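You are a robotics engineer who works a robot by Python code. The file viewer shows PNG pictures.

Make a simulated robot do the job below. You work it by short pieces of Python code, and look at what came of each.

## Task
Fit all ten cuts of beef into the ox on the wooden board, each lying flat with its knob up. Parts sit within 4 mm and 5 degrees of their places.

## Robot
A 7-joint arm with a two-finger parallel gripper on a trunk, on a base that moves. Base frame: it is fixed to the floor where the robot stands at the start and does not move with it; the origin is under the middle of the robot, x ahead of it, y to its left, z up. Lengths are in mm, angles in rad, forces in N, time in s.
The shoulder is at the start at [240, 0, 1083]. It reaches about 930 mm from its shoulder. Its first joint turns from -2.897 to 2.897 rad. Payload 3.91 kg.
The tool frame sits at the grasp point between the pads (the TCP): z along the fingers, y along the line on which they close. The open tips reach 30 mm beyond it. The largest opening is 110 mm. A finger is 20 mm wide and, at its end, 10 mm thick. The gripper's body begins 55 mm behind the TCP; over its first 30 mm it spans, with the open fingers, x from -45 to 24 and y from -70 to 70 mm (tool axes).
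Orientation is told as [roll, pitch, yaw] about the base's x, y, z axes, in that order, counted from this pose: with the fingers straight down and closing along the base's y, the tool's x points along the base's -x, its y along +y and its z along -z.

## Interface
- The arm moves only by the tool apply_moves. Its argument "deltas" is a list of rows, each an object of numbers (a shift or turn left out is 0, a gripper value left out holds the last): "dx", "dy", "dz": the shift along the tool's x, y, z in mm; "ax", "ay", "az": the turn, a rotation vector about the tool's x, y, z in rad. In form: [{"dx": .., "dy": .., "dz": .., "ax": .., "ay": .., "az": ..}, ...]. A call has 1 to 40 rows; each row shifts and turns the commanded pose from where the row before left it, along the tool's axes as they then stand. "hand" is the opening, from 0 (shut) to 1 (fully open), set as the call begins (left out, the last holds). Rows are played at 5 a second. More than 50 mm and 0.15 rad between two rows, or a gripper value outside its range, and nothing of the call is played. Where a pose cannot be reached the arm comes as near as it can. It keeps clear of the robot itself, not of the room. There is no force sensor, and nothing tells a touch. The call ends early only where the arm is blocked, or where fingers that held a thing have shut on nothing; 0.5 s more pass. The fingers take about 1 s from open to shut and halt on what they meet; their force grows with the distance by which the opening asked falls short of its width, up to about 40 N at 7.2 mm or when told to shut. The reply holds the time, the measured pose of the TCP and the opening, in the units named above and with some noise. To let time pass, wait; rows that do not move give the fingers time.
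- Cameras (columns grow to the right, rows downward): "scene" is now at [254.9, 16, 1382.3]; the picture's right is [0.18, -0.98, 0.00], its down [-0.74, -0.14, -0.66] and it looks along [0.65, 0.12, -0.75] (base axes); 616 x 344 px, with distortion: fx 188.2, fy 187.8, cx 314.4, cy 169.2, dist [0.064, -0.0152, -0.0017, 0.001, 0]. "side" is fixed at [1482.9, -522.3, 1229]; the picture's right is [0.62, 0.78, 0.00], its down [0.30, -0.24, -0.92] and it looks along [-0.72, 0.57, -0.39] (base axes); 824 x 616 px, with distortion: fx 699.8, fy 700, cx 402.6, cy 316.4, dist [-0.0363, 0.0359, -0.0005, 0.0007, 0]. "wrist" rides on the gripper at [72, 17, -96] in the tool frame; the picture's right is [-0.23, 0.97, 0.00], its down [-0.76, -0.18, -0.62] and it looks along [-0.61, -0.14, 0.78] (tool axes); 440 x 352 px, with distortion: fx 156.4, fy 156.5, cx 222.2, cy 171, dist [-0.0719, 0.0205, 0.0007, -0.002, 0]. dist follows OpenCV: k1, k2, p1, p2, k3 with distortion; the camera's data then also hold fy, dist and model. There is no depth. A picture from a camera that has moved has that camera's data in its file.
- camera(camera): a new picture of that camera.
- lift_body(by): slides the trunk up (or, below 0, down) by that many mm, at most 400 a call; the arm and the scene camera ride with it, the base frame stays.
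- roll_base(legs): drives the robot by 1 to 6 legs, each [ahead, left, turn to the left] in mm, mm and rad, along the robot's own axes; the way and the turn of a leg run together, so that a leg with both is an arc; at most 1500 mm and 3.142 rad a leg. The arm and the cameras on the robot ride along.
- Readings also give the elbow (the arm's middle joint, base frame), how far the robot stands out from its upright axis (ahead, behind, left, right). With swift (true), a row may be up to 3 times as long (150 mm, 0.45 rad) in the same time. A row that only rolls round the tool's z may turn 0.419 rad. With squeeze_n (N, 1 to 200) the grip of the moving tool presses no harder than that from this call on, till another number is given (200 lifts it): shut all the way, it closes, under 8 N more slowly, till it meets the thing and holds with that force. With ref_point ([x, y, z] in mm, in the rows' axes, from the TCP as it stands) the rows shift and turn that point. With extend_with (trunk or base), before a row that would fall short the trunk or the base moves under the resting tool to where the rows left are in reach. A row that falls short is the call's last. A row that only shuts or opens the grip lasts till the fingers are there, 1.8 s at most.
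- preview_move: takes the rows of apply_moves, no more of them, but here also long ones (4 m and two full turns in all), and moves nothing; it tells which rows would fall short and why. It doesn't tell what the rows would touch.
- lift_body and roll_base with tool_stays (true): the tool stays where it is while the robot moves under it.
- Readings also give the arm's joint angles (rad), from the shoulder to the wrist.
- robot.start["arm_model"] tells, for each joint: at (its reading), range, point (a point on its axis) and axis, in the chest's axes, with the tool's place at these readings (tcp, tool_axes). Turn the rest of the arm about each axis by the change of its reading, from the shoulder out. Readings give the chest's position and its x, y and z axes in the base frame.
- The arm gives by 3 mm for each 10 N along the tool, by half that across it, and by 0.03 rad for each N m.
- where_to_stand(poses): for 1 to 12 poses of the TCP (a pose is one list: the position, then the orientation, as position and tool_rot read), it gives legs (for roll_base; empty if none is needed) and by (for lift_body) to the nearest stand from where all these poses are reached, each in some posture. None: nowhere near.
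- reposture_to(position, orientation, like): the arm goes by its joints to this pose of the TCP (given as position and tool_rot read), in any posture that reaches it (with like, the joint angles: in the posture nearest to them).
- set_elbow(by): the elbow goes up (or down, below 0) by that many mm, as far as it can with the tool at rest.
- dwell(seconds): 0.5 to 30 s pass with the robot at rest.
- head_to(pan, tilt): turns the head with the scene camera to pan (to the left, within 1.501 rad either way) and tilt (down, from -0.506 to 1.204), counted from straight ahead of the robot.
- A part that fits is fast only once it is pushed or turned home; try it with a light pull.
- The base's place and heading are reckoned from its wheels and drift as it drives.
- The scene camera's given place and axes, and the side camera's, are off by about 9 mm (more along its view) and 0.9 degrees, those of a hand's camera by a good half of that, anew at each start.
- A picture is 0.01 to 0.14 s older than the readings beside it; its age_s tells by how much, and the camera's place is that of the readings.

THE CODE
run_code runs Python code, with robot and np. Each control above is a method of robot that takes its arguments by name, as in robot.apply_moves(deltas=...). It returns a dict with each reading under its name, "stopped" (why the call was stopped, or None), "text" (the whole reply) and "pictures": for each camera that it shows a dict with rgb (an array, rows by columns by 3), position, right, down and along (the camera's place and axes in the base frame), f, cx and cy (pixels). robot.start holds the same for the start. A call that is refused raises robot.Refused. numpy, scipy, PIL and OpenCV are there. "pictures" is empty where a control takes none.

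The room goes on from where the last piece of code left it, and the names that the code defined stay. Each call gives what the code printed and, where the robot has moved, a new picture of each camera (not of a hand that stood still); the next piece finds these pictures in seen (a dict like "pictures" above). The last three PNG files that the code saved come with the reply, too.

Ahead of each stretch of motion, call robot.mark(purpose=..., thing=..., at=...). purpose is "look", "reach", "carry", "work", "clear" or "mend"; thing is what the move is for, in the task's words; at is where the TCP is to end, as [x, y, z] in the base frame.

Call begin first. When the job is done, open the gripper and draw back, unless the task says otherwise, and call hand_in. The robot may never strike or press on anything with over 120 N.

Request:
begin()

```text
The code runs in /workdir/runs/start0.
clock: 0.0
position: [509.2, -220.7, 1051.1]
tool_rot: [0.0, 0.001, 0.0]
width: 109.9
joint angles: [1.833, 1.784, -1.157, 2.201, -1.15, 1.765, -2.688]
elbow: [183.9, -343.4, 1173.5]
trunk travel left (down, up): [-598.0, 84.0]
robot x, y, heading: [-0.3, 1.5, -0.0]
stands out: [558.0, 340.0, 340.0, 419.0]
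chest position: [139.6, -0.1, 1083.7]
chest axes: [[1.0, 0.0, 0.0], [0.0, 1.0, 0.0], [0.0, 0.0, 1.0]]
head pan, tilt: [0.185, 0.853]
at 0 s; pictures: scene, wrist, side
```

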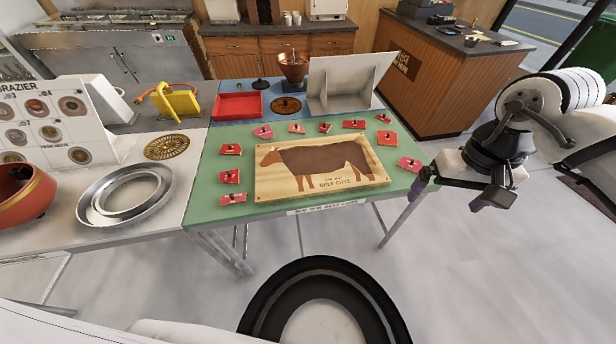

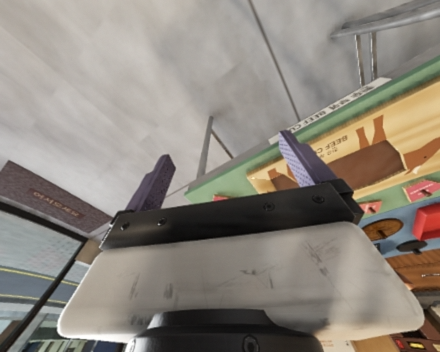

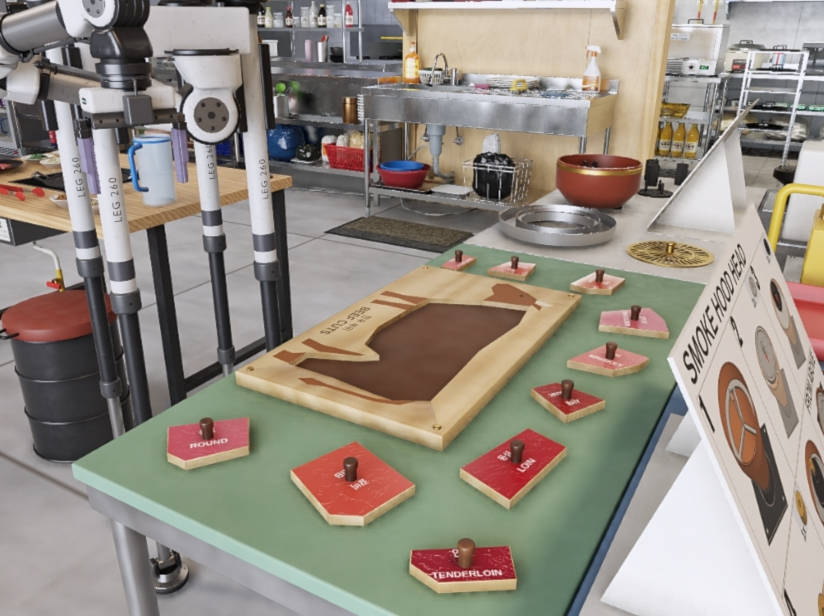

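```python
import cv2, os, json
from PIL import Image
print(robot.start.keys())
print(robot.start['text'])
for k,v in robot.start['pictures'].items():
    print(k,{a:(b if a!='rgb' else b.shape) for a,b in v.items()})
print(robot.start['arm_model'])
P=robot.start['pictures']
Image.fromarray(P['scene']['rgb']).crop((190,90,450,230)).resize((1560,840),Image.BICUBIC).save('a.png')
Image.fromarray(P['side']['rgb']).crop((140,230,700,616)).resize((1680,1158),Image.BICUBIC).save('b.png')
print(os.listdir('.'))
```

```text
dict_keys(['stopped', 'text', 'clock', 'position', 'tool_rot', 'width', 'joint angles', 'elbow', 'trunk travel left (down, up)', 'robot x, y, heading', 'stands out', 'chest position', 'chest axes', 'head pan, tilt', 'pictures', 'arm_model'])
clock: 0.0
position: [509.2, -220.7, 1051.1]
tool_rot: [0.0, 0.001, 0.0]
width: 109.9
joint angles: [1.833, 1.784, -1.157, 2.201, -1.15, 1.765, -2.688]
elbow: [183.9, -343.4, 1173.5]
trunk travel left (down, up): [-598.0, 84.0]
robot x, y, heading: [-0.3, 1.5, -0.0]
stands out: [558.0, 340.0, 340.0, 419.0]
chest position: [139.6, -0.1, 1083.7]
chest axes: [[1.0, 0.0, 0.0], [0.0, 1.0, 0.0], [0.0, 0.0, 1.0]]
head pan, tilt: [0.185, 0.853]
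scene {'position': array([ 254.9,   16. , 1382.3]), 'right': array([ 0.1845, -0.9828,  0.    ]), 'down': array([-0.7403, -0.139 , -0.6577]), 'along': array([ 0.6465,  0.1214, -0.7532]), 'f': 188.2, 'cx': 314.4, 'cy': 169.2, 'fy': 187.8, 'dist': array([ 0.064 , -0.0152, -0.0017,  0.001 ,  0.    ]), 'model': 'radial', 'age_s': 0.034, 'rgb': (344, 616, 3)}
wrist {'position': array([ 438.6, -203.4, 1148.5]), 'right': array([ 2.270e-01,  9.739e-01, -1.000e-04]), 'down': array([ 0.7612, -0.1774,  0.6237]), 'along': array([ 0.6075, -0.1417, -0.7816]), 'f': 156.4, 'cx': 222.2, 'cy': 171.0, 'fy': 156.5, 'dist': array([-0.0719,  0.0205,  0.0007, -0.002 ,  0.    ]), 'model': 'radial', 'age_s': 0.045, 'rgb': (352, 440, 3)}
side {'position': array([1482.9, -522.3, 1229. ]), 'right': array([0.62  , 0.7846, 0.    ]), 'down': array([ 0.3046, -0.2407, -0.9216]), 'along': array([-0.723 ,  0.5714, -0.3882]), 'f': 699.8, 'cx': 402.6, 'cy': 316.4, 'fy': 700.0, 'dist': array([-0.0363,  0.0359, -0.0005,  0.0007,  0.    ]), 'model': 'radial', 'age_s': 0.095, 'rgb': (616, 824, 3)}
{'at': [1.83294, 1.78303, -1.15733, 2.20034, -1.14947, 1.76523, -2.68728], 'range': [[-2.86234, 2.86234], [-1.15192, 2.16421], [-2.56563, 2.56563], [0.03491, 2.56563], [-2.86234, 2.86234], [-2.00713, 2.00713], [-3.00197, 3.00197]], 'point': [[100.0, 0.0, 100.0], [100.0, 0.0, 0.0], [72.6, -102.0, 22.7], [40.8, -345.4, 89.7], [154.0, -326.0, 126.1], [369.8, -220.7, 173.5], [369.8, -220.7, 103.5]], 'axis': [[0.0, 0.0, -1.0], [-0.9659, 0.2591, 0.0], [-0.2533, -0.9442, 0.2106], [-0.3381, 0.2904, 0.8952], [0.8817, 0.4303, 0.1934], [-0.4385, 0.8987, -0.0003], [0.0003, -0.0002, -1.0]], 'slides': [False, False, False, False, False, False, False], 'tcp': [369.9, -220.7, -31.5], 'tool_axes': [[-1.0, 0.0003, -0.0003], [0.0003, 1.0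, -0.0002], [0.0003, -0.0002, -1.0]]}
['now.json', '.link', '.new', 'a.png', '.mark', '.shown', 'printed.txt', 'pics', 'b.png']
at 0 s; pictures: a.png, b.png
```

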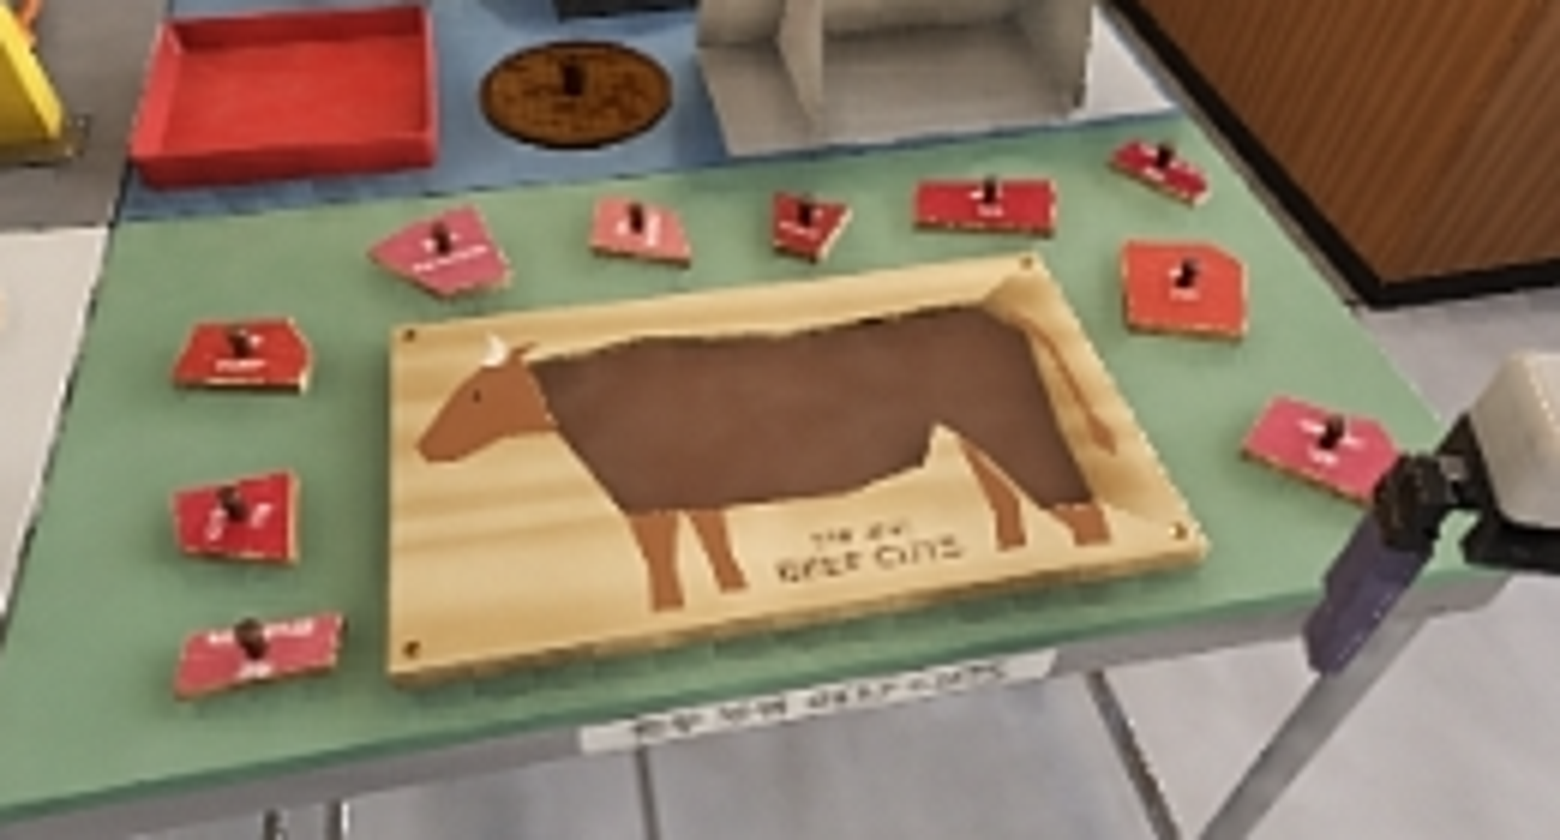

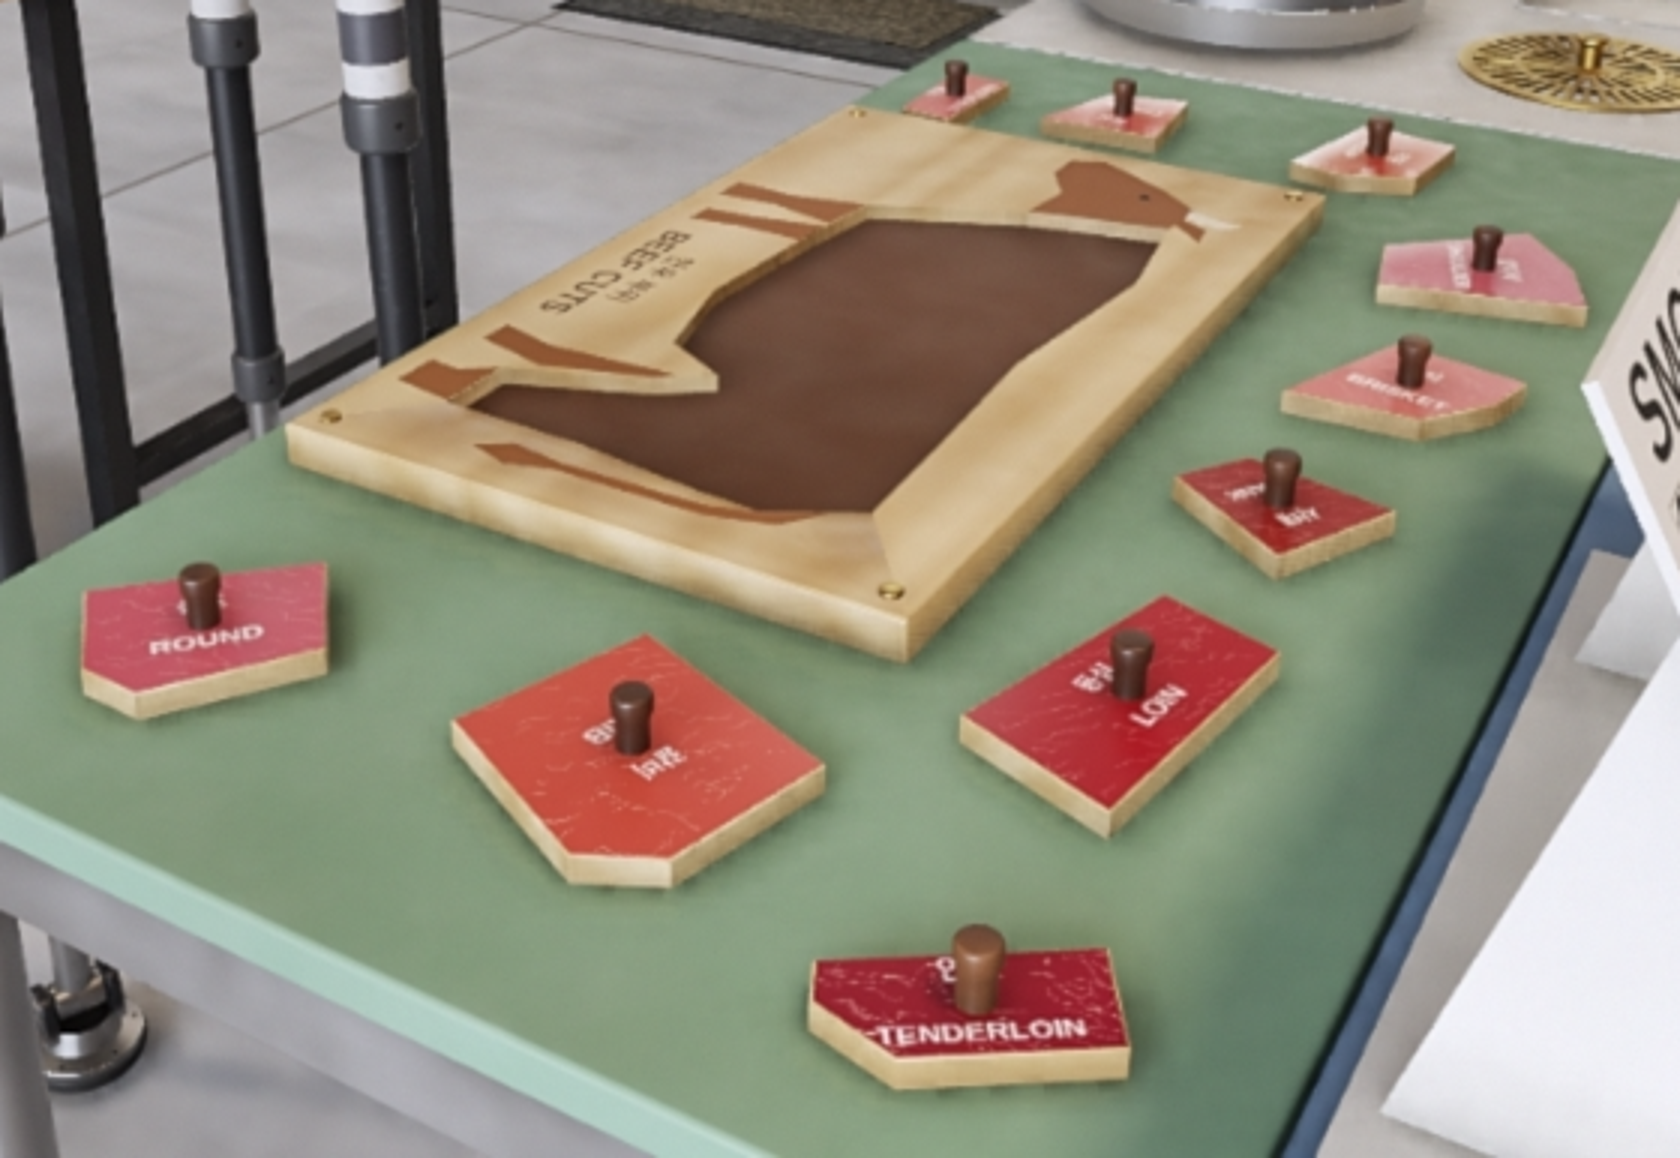

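```python
import pickle, time
from scipy.spatial.transform import Rotation as Rot
from scipy.optimize import least_squares
def snap(cam,n=6):
    ims=[];ps=[];rs=[]
    for i in range(n):
        r=robot.camera(camera=cam); p=r['pictures'][cam]; ims.append(p['rgb'].astype(np.float32)); ps.append(p); rs.append(r)
    q=dict(ps[-1]); q['img']=np.mean(ims,0); q['rgb']=np.clip(q['img']+.5,0,255).astype(np.uint8)
    for k in ['position','right','down','along']:
        q[k]=np.mean([p[k] for p in ps],0)
    q['tcp']=np.mean([r['position'] for r in rs],0) if 'position' in rs[0] else None
    q['rot']=np.mean([r['tool_rot'] for r in rs],0) if 'tool_rot' in rs[0] else None
    q['read']={k:v for k,v in rs[-1].items() if k!='pictures'}
    q['sd']=np.std(ims,0).mean()
    q['psd']=np.std([p['position'] for p in ps],0)
    return q
t=time.time()
S0={c:snap(c,8) for c in ['scene','side','wrist']}
print(time.time()-t)
for c in S0: print(c,S0[c]['sd'],S0[c]['psd'],S0[c]['position'],S0[c]['tcp'],S0[c]['read']['text'])
def crop(p,box,s,name,grid=0,pts=None):
    im=p['rgb'] if isinstance(p,dict) else p
    x0,y0,x1,y1=box
    o=cv2.resize(im[y0:y1,x0:x1],None,fx=s,fy=s,interpolation=cv2.INTER_CUBIC).copy()
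    if grid:
        for x in range((x0//grid+1)*grid,x1,grid):
            X=int((x-x0+.5)*s); cv2.line(o,(X,0),(X,10),(255,255,0),1); cv2.putText(o,str(x),(X-12,22),0,.4,(255,255,0),1)
        for y in range((y0//grid+1)*grid,y1,grid):
            Y=int((y-y0+.5)*s); cv2.line(o,(0,Y),(10,Y),(255,255,0),1); cv2.putText(o,str(y),(12,Y+4),0,.4,(255,255,0),1)
    if pts is not None:
        for u,v in pts: cv2.circle(o,(int((u-x0+.5)*s),int((v-y0+.5)*s)),2,(0,255,255),-1)
    if name: Image.fromarray(o).save(name)
    return o
crop(S0['side'],(420,235,700,400),6,'a.png',20)
crop(S0['scene'],(200,100,440,220),7,'b.png',20)
crop(S0['wrist'],(0,0,440,352),3,'c.png',40);
```

```text
11.980154275894165
scene 0.69030994 [2.84217094e-14 0.00000000e+00 2.27373675e-13] [ 254.9   16.  1382.3] None taken
side 0.69058436 [2.27373675e-13 1.13686838e-13 0.00000000e+00] [1482.9 -522.3 1229. ] None taken
wrist 6.081842 [5.68434189e-14 2.84217094e-14 0.00000000e+00] [ 438.6 -203.4 1148.5] None taken
at 0 s; pictures: a.png, b.png, c.png
```

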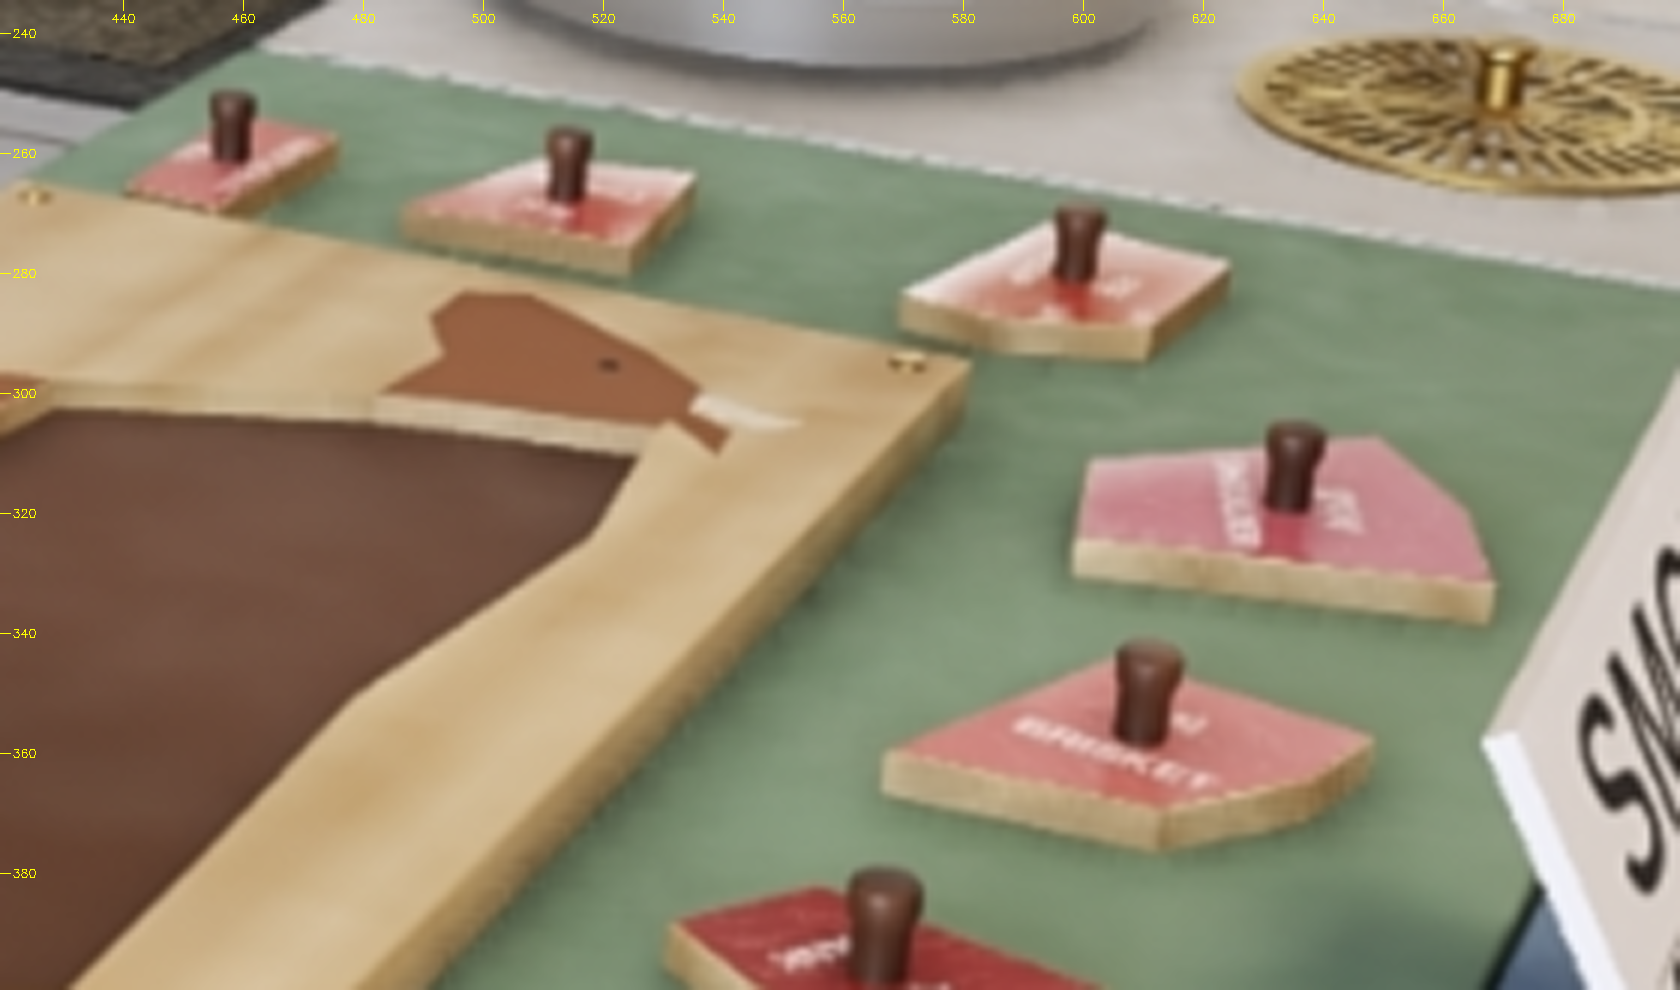

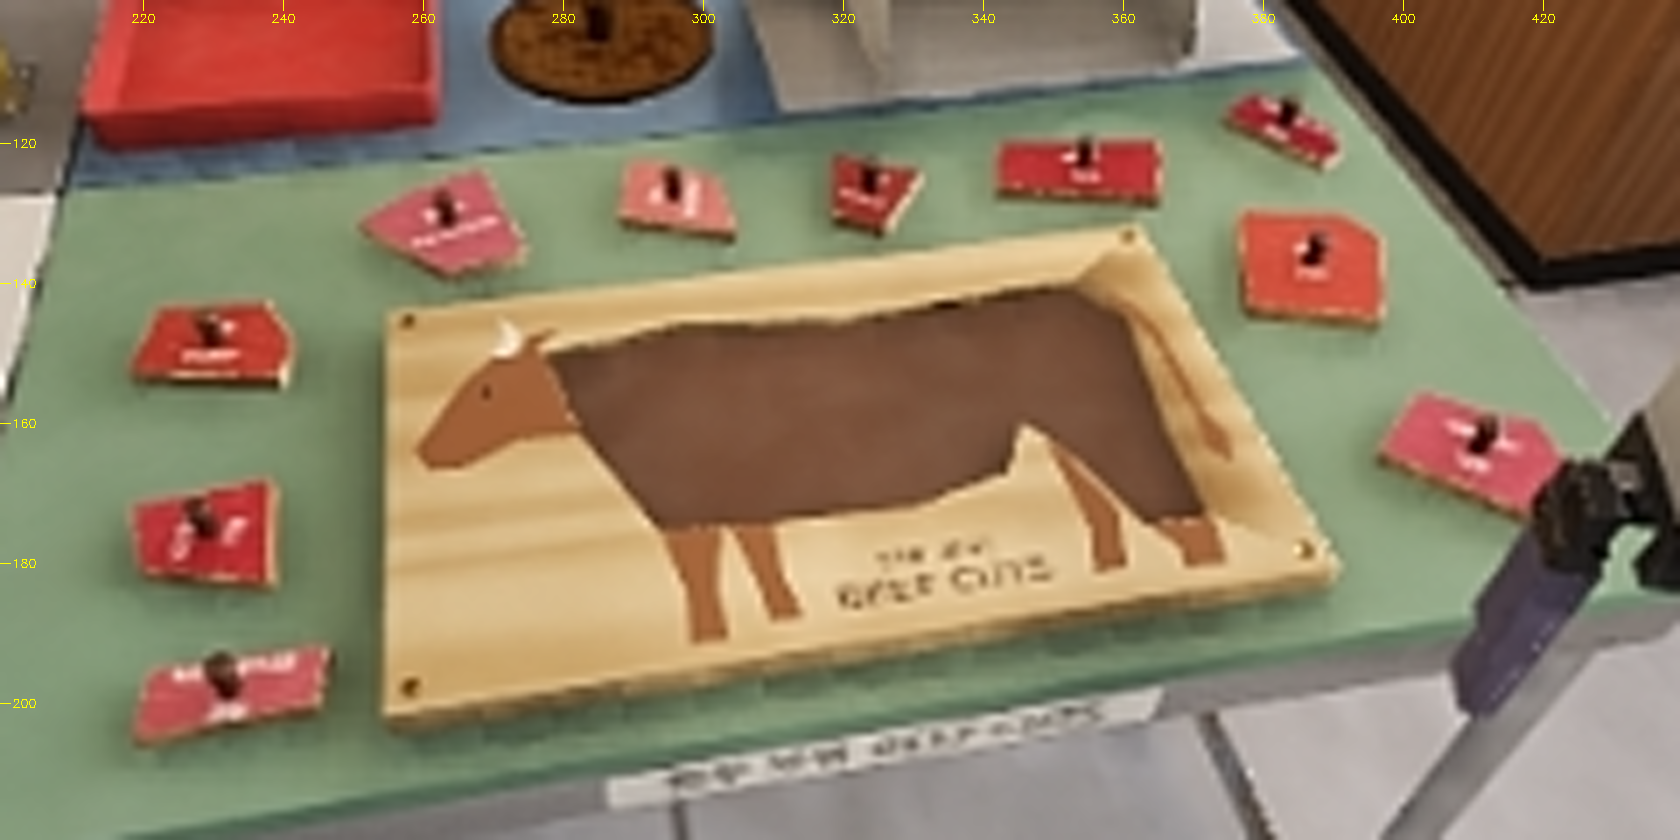

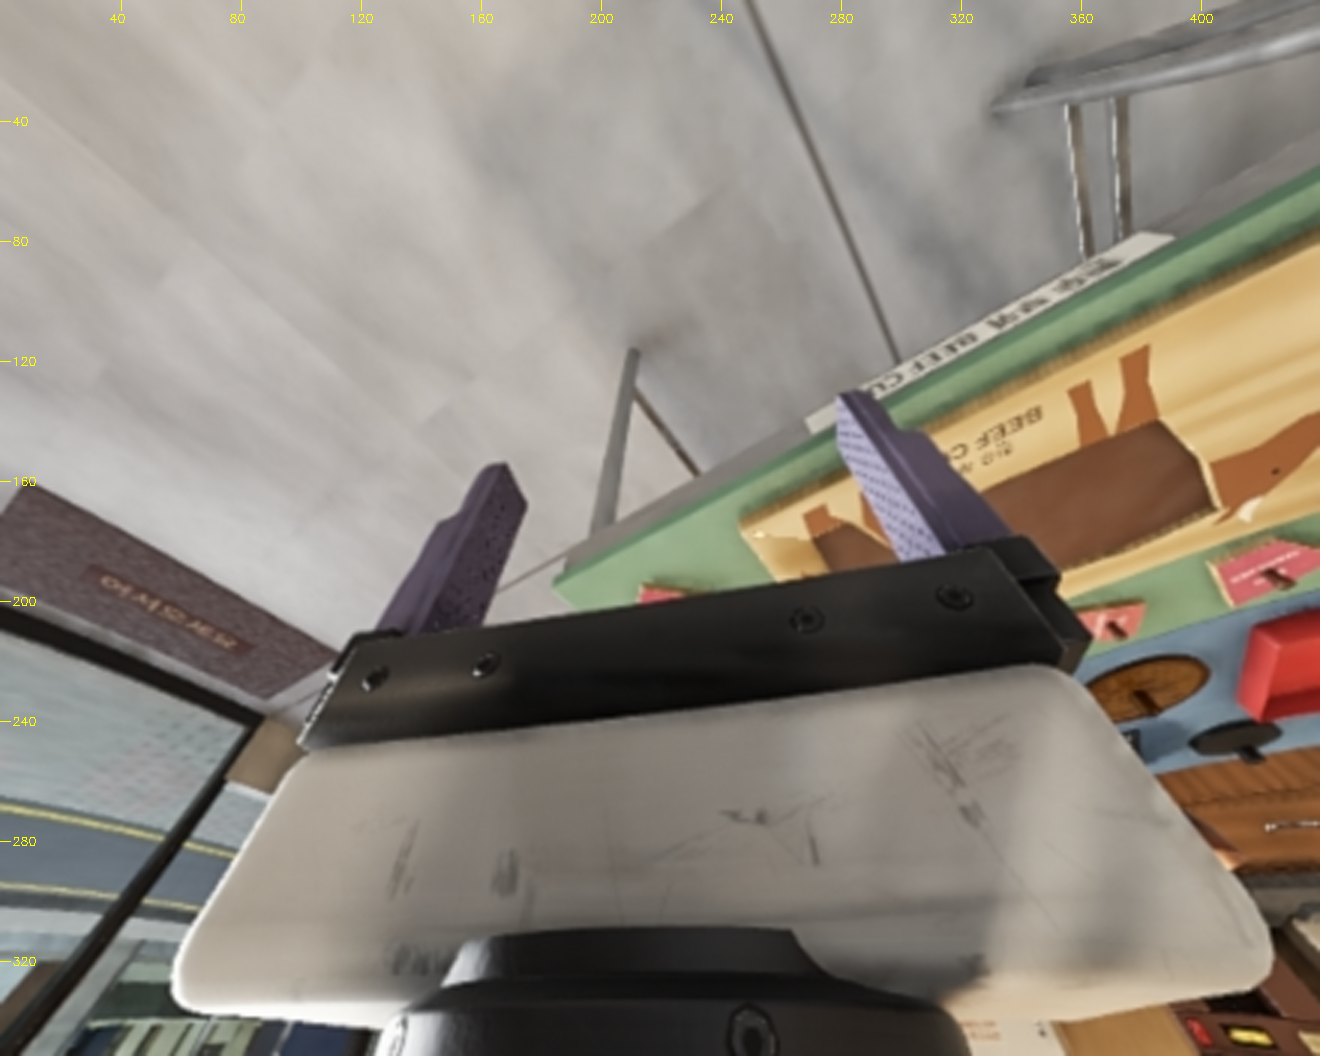

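```python
crop(S0['side'],(225,255,595,460),4,'a.png',20)
crop(S0['side'],(155,400,425,540),6,'b.png',20)
crop(S0['side'],(400,370,620,600),6,'c.png',20);
```

```text
at 0 s; pictures: a.png, b.png, c.png
```

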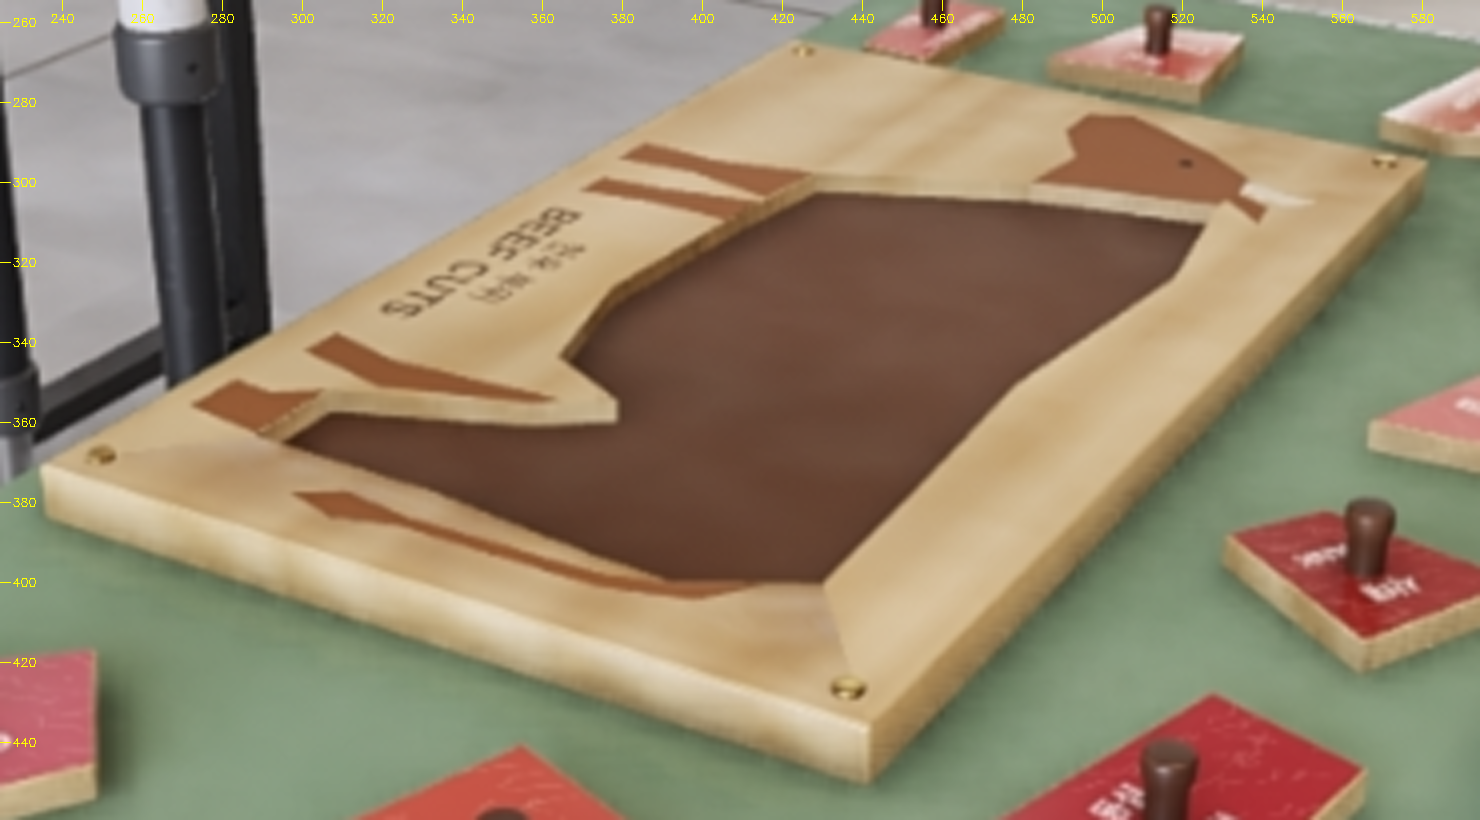

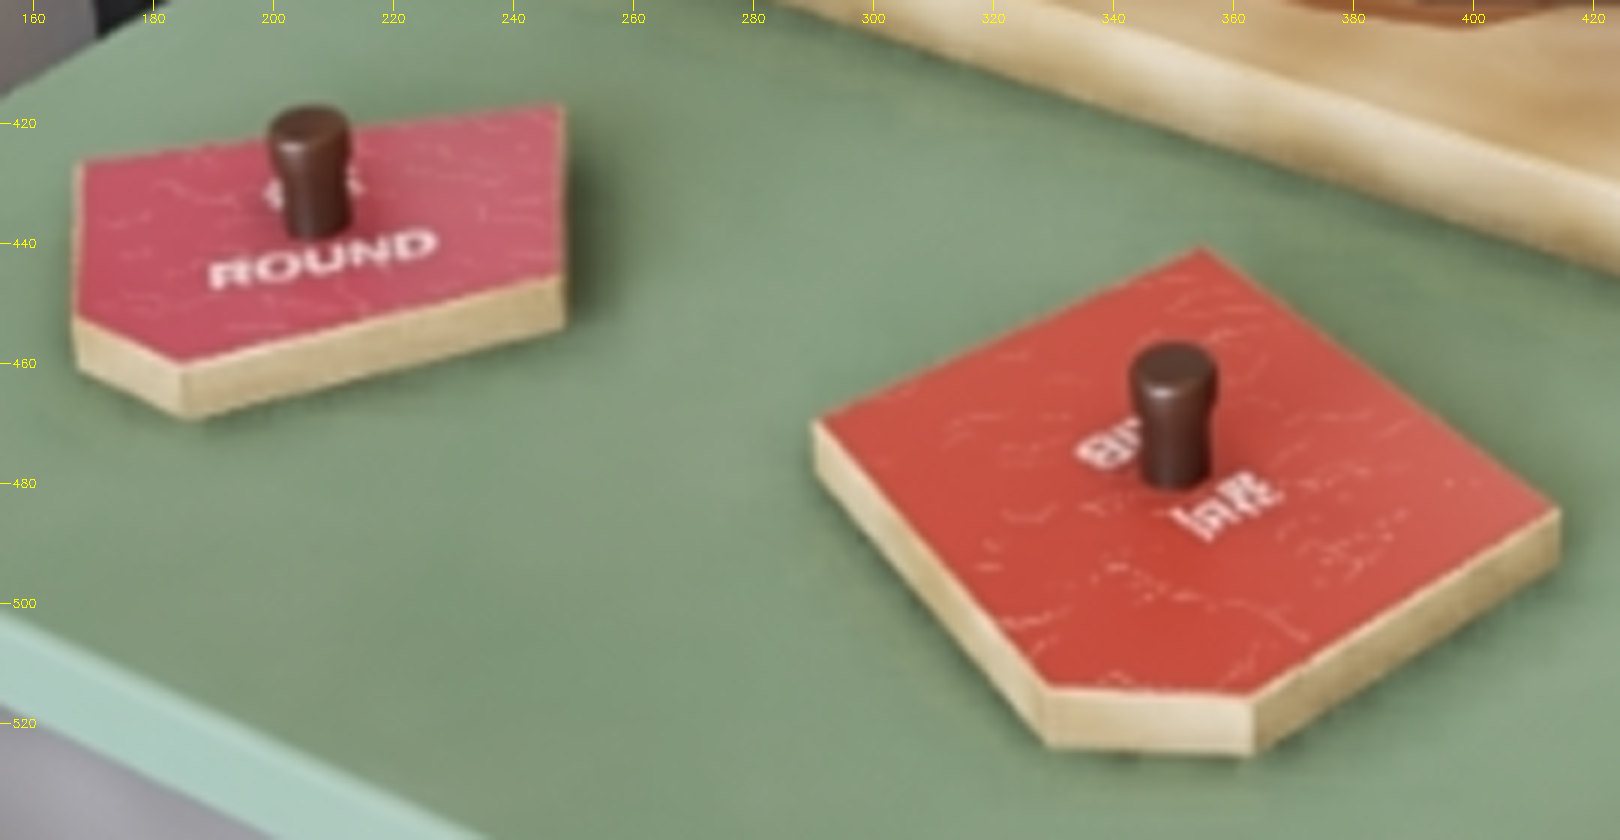

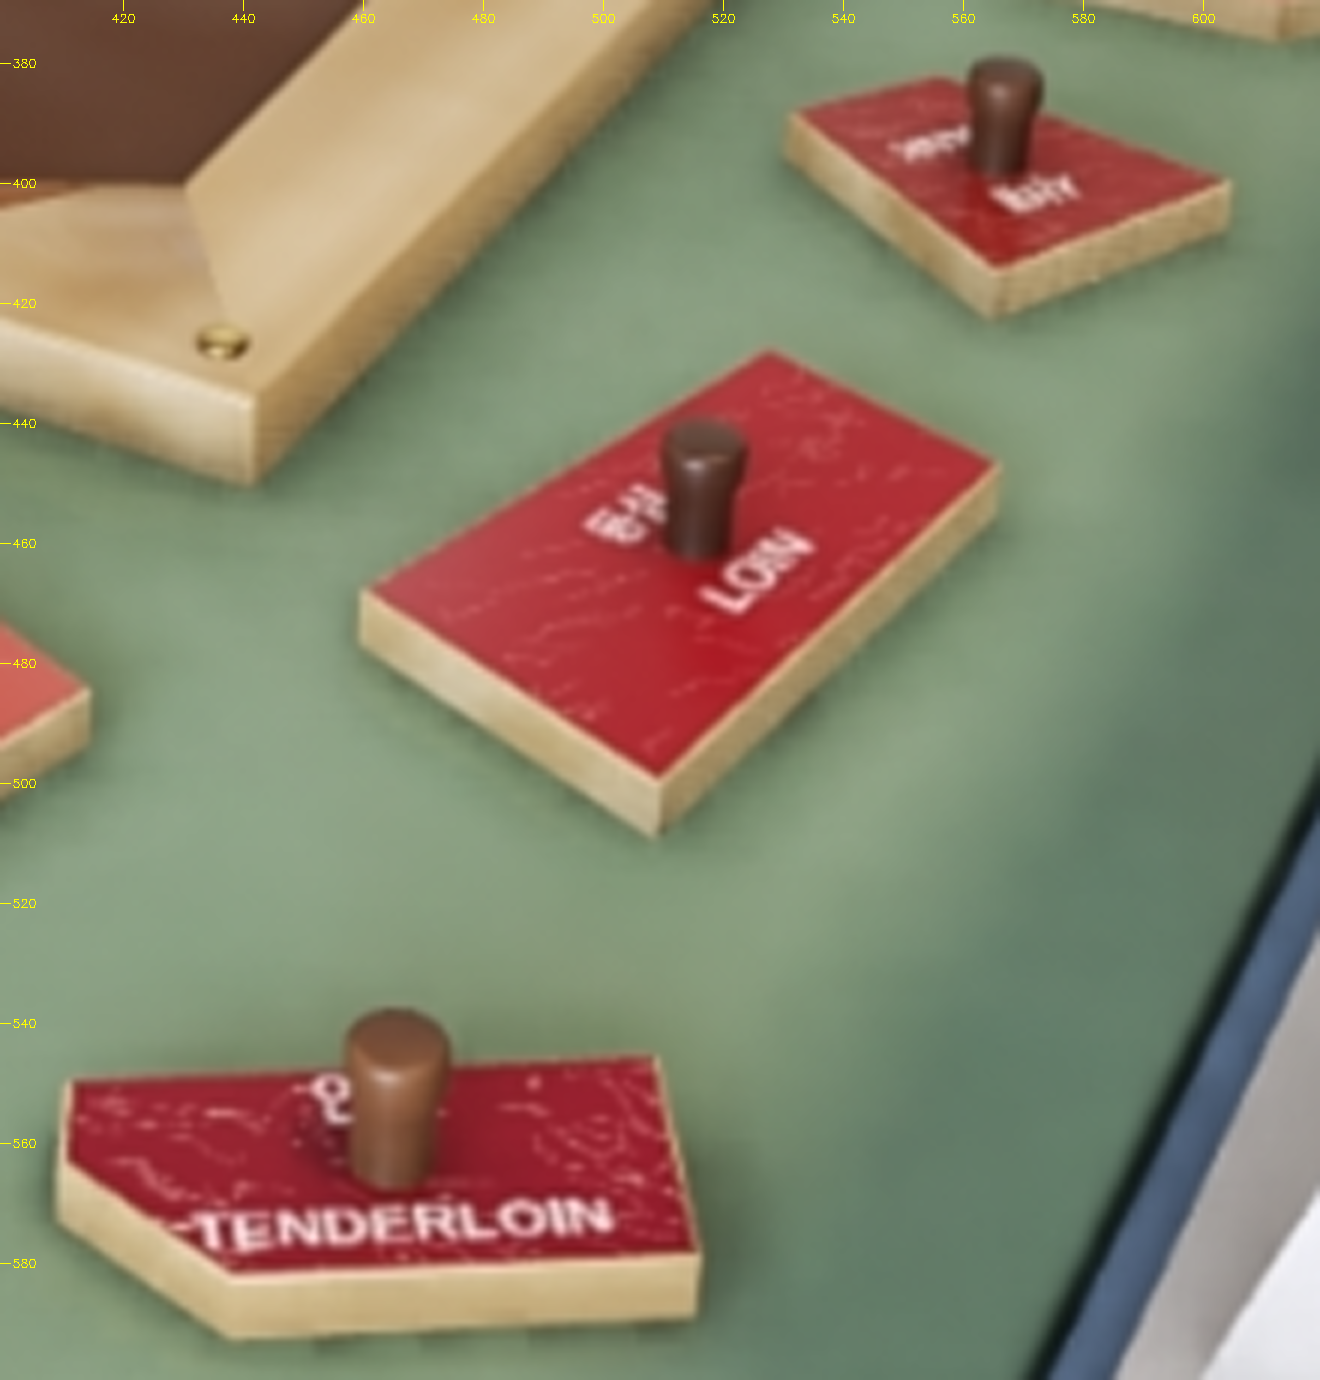

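```python
def Kd(p): return np.array([[p['f'],0,p['cx']],[0,p['fy'],p['cy']],[0,0,1.]]),np.array(p['dist'],float)
def camRt(p):
    R=np.array([p['right'],p['down'],p['along']]).T
    U,_,V=np.linalg.svd(R); return U@V,np.array(p['position'],float)
class Cam:
    def __init__(s,p,d=None):
        s.p=p; s.K,s.D=Kd(p); s.R,s.t=camRt(p)
        if d is not None:
            s.t=s.t+s.R@d[:3]; s.R=s.R@Rot.from_rotvec(d[3:6]).as_matrix()
    def proj(s,X):
        X=np.asarray(X,float); c=(X-s.t)@s.R
        x=c[...,0]/c[...,2]; y=c[...,1]/c[...,2]; r2=x*x+y*y; k1,k2,p1,p2,k3=s.D
        f=1+k1*r2+k2*r2*r2+k3*r2**3
        xd=x*f+2*p1*x*y+p2*(r2+2*x*x); yd=y*f+p1*(r2+2*y*y)+2*p2*x*y
        return np.stack([s.K[0,0]*xd+s.K[0,2],s.K[1,1]*yd+s.K[1,2]],-1)
    def ray(s,uv):
        uv=np.asarray(uv,float).reshape(-1,1,2)
        n=cv2.undistortPointsIter(uv,s.K,s.D,None,None,(3,60,1e-9)).reshape(-1,2)
        return np.c_[n,np.ones(len(n))]@s.R.T
    def plane(s,uv,z):
        r=s.ray(uv); return s.t+r*((z-s.t[2])/r[:,2])[:,None]
    def ortho(s,z,xr,yr,res=1.0,img=None):
        # picture up = +x, picture right = -y
        xs=np.arange(xr[1],xr[0],-res); ys=np.arange(yr[1],yr[0],-res)
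        X,Y=np.meshgrid(xs,ys,indexing='ij'); PP=np.stack([X,Y,np.full_like(X,z)],-1); uv=s.proj(PP).astype(np.float32)
        c=(PP-s.t)@s.R; bad=(c[...,2]<=0)|(np.hypot(c[...,0],c[...,1])>2.1*c[...,2]); uv[bad]=-10
        return cv2.remap(s.p['rgb'] if img is None else img,uv[...,0],uv[...,1],cv2.INTER_CUBIC)
def un(pts,x0,y0,s): return np.array(pts,float)/s+[x0-.5,y0-.5]
sa=lambda *p:un(p,225,255,4); sb=lambda *p:un(p,155,400,6); sc=lambda *p:un(p,400,370,6); sd=lambda *p:un(p,420,235,6)
ce=lambda *p:un(p,200,100,7); wr=lambda *p:un(p,0,0,3)
# (level, side, scene, wrist)
obs=[('b',sa(803,49),ce(409,687),None),('b',sa(1384,161),ce(407,320),None),('b',sa(848,688),ce(1127,235),None),('b',sa(101,456),ce(1304,550),wr(760,536)),
('b',sa(1186,163),ce(487,392),wr(1275,471)),('b',sa(641,143),ce(692,642),wr(1149,344)),('b',sa(620,157),ce(727,639),wr(1121,358)),
('b',sa(601,177),ce(771,620),wr(1090,380)),('b',sa(581,190),ce(803,615),wr(1067,391)),('b',sa(336,333),ce(1095,572),None),('b',sa(305,351),ce(1128,568),None),
('b',sa(235,380),ce(1188,566),wr(826,503)),('b',sa(190,404),ce(1226,562),wr(802,515)),('b',sa(813,173),ce(657,529),wr(1159,419)),
('p',sb(564,103),ce(1418,392),None),('p',sb(79,162),ce(1378,452),None),('p',sb(1203,246),ce(1238,212),None),('p',sb(812,421),ce(1243,309),None),
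]
obs=obs[:14]
knob_side=dict(round=sb(309,122),rib=sb(1173,362),tender=sc(398,1036),loin=sc(704,438),shank=sc(1005,73),brisket=sd(1149,652),shoulder=sd(1296,432),rump=sd(1081,212),neck=sd(569,133),strip=sd(232,96))
knob_scene=dict(round=ce(1488,426),rib=ce(1318,242),tender=ce(1290,104),loin=ce(1086,146),shank=ce(871,170),brisket=ce(671,174),shoulder=ce(442,199),rump=ce(205,320),neck=ce(197,507),strip=ce(220,668))
for k in knob_side: obs.append(('k',knob_side[k],knob_scene[k],None))
names=['side','scene','wrist']
def resid(x,ret=False):
    cams=[Cam(S0[n],x[6*i:6*i+6]) for i,n in enumerate(names)]
    z=dict(b=x[18],k=x[19]); r=[]
    for j,o in enumerate(obs):
        X=np.r_[x[20+2*j:22+2*j],z[o[0]]]
        for c,uv in zip(cams,o[1:]):
            if uv is not None: r+=list((c.proj(X)-uv)/0.4)
    for i,s in enumerate([1,1,.55]):
        r+=list(x[6*i:6*i+3]/(np.array([5,5,8])*s))+list(x[6*i+3:6*i+6]/(0.009*s))
    return np.array(r)
c0=Cam(S0['side'])
x0=np.r_[np.zeros(18),780,800,np.concatenate([c0.plane(o[1],780)[0,:2] for o in obs])]
sol=least_squares(resid,x0,x_scale='jac')
x=sol.x; np.set_printoptions(precision=3,suppress=True,linewidth=160)
print(x[:18].reshape(3,6),x[18:20],sol.cost,len(sol.fun)); print(x[20:].reshape(-1,2)); print(np.round(sol.fun,1))
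C={n:Cam(S0[n],x[6*i:6*i+6]) for i,n in enumerate(names)}
zb=x[18]
# heights
def vh(c,top,bot,zt):
    X=c.plane(top,zt)[0]
    s=least_squares(lambda h:c.proj(X-[0,0,h[0]])-bot,[10]); return s.x[0]
print('board',vh(C['side'],sc(254,398),sc(253,487),zb),'pocket',vh(C['side'],sa(617,400),sa(617,422),zb))
print('piece',vh(C['side'],sc(659,780),sc(656,838),zb-7),vh(C['side'],sb(1253,699),sb(1253,756),zb-7),vh(C['side'],sc(232,1276),sc(232,1340),zb-7))
```

```text
[[ 0.695  1.655 -3.775 -0.001  0.003 -0.006]
 [ 6.362  5.448  4.94  -0.001  0.012 -0.003]
 [ 2.174  0.64  -4.629  0.001  0.002  0.001]] [817.92  828.611] 14.717672009029922 132
[[ 568.845  257.008]
 [ 820.986  355.998]
 [ 992.342  -82.645]
 [ 740.936 -181.145]
 [ 772.769  289.558]
 [ 619.901  126.719]
 [ 627.242  109.927]
 [ 640.972   90.641]
 [ 647.621   75.503]
 [ 705.114  -71.951]
 [ 711.463  -88.409]
 [ 716.871 -118.915]
 [ 724.661 -140.263]
 [ 689.644  161.116]
 [ 841.921 -284.131]
 [ 999.406 -202.428]
 [1157.424 -193.525]
 [1079.482  -48.845]
 [1025.056   97.035]
 [ 990.443  231.255]
 [ 931.733  372.852]
 [ 790.736  470.432]
 [ 649.146  404.083]
 [ 558.12   346.582]]
[ 0.2 -0.   0.2  0.4  0.4 -0.2  0.6  1.3  0.2  0.2  0.2  1.4  0.1  0.3  0.  -0.1 -0.  -0.5  0.  -0.4 -0.4 -0.  -0.4 -0.   0.3 -0.3  0.4  0.6 -0.1  0.  -0.3
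 -0.3  0.6 -0.7  0.6  0.1  0.2 -0.1  0.   0.4 -0.2  0.1 -0.4  0.1 -0.2  0.1  0.5  0.6 -0.1 -0.1 -0.1 -0.3 -0.3 -0.  -0.5 -0.5 -0.1 -0.3 -1.   0.4 -0.5  0.8
 -0.   0.3  0.1 -0.1  0.2 -0.3  0.6  0.   1.6  0.2  0.2 -0.8  0.1  0.2 -0.   0.7 -0.1 -0.1  0.1 -0.7  0.1 -0.1  0.6 -0.1 -0.1  0.  -0.3 -0.5 -0.2  0.  -0.5
 -1.1 -0.1  0.3 -0.5 -0.1  0.  -0.1  0.1  0.1 -0.2 -0.1 -0.2 -0.8  0.1  0.5 -0.1  0.5 -0.4  0.4 -0.5 -0.6  0.1  0.3 -0.5 -0.1  0.3 -0.6  1.3  1.1  0.6 -0.1
  1.4 -0.3  0.8  0.2 -1.1  0.3  0.4  0.3]
board 18.898537096841228 pocket 8.194805663111431
piece 11.322245557424521 10.891033980348634 11.3621650831053
at 0 s; pictures: none, as the robot has not moved
```

```python
zt=zb-19; zp=zt+11
side_poly=dict(
round=sb((79,162),(564,103),(563,273),(183,364),(73,316)),
rib=sb((812,421),(1203,246),(1561,509),(1253,699),(1046,686)),
shank=sc((789,114),(940,76),(1232,181),(998,270)),
loin=sc((361,593),(770,349),(1001,464),(659,780)),
tender=sc((68,1081),(657,1056),(701,1252),(232,1276),(60,1158)),
brisket=sd((884,755),(1130,652),(1376,739),(1300,779),(1160,808)),
shoulder=sd((1090,461),(1379,437),(1467,511),(1495,583),(1074,539)),
rump=sd((901,294),(1060,217),(1231,262),(1149,326),(996,319)),
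neck=sd((404,208),(530,158),(697,173),(631,246)),
strip=sd((125,190),(255,120),(339,133),(218,208)))
poly={k:C['side'].plane(v,zp)[:,:2] for k,v in side_poly.items()}
pocket_side=sa((813,173),(1029,184),(1224,203),(1175,277),(1016,384),(825,584),(672,579),(440,492),(260,434),(327,389),(530,402),(617,400),(560,354),(608,288))
pocket=C['side'].plane(pocket_side,zb)[:,:2]
xr=(480,1230);yr=(-370,550)
def o2p(P,xr=xr,yr=yr,res=1): P=np.asarray(P); return np.c_[(yr[1]-P[:,1])/res,(xr[1]-P[:,0])/res]
for n,f in (('side','a.png'),('scene','b.png')):
    res=.6
    im=C[n].ortho(zp,xr,yr,res); im2=C[n].ortho(zb,xr,yr,res)
    m=np.zeros(im.shape[:2],np.uint8); cv2.fillPoly(m,[o2p(x[20:28].reshape(4,2),res=res).astype(np.int32)],1); im[m>0]=im2[m>0]
    for P_ in list(poly.values())+[pocket]:
        cv2.polylines(im,[(o2p(P_,res=res)*16).astype(np.int32)],True,(0,255,255),1,cv2.LINE_AA,4)
    Image.fromarray(im).save(f)
for k,v in list(poly.items())+[('pocket',pocket)]: print(k,np.round(np.linalg.norm(np.roll(v,-1,0)-v,axis=1),1))
```

```text
round [89.2 59.3 66.6 27.5 52.6]
rib [ 83.  100.1  68.1  32.1  82.7]
shank [38.6 66.7 64.9 69. ]
loin [113.5  51.9 116.5  66.6]
tender [85.7 38.9 64.5 32.1 15.7]
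brisket [89.5 63.4 31.1 38.1 60.7]
shoulder [ 84.2  50.5  46.  100.8  54.4]
rump [94.3 57.  67.4 42.9 30.5]
neck [67.1 52.5 75.9 72.4]
strip [84.7 29.1 86.8 32.2]
pocket [ 86.6  77.2  79.5 114.2 153.1  45.1  90.8  73.5  38.1  69.5  29.   41.5  58.8 140.3]
at 0 s; pictures: a.png, b.png
```

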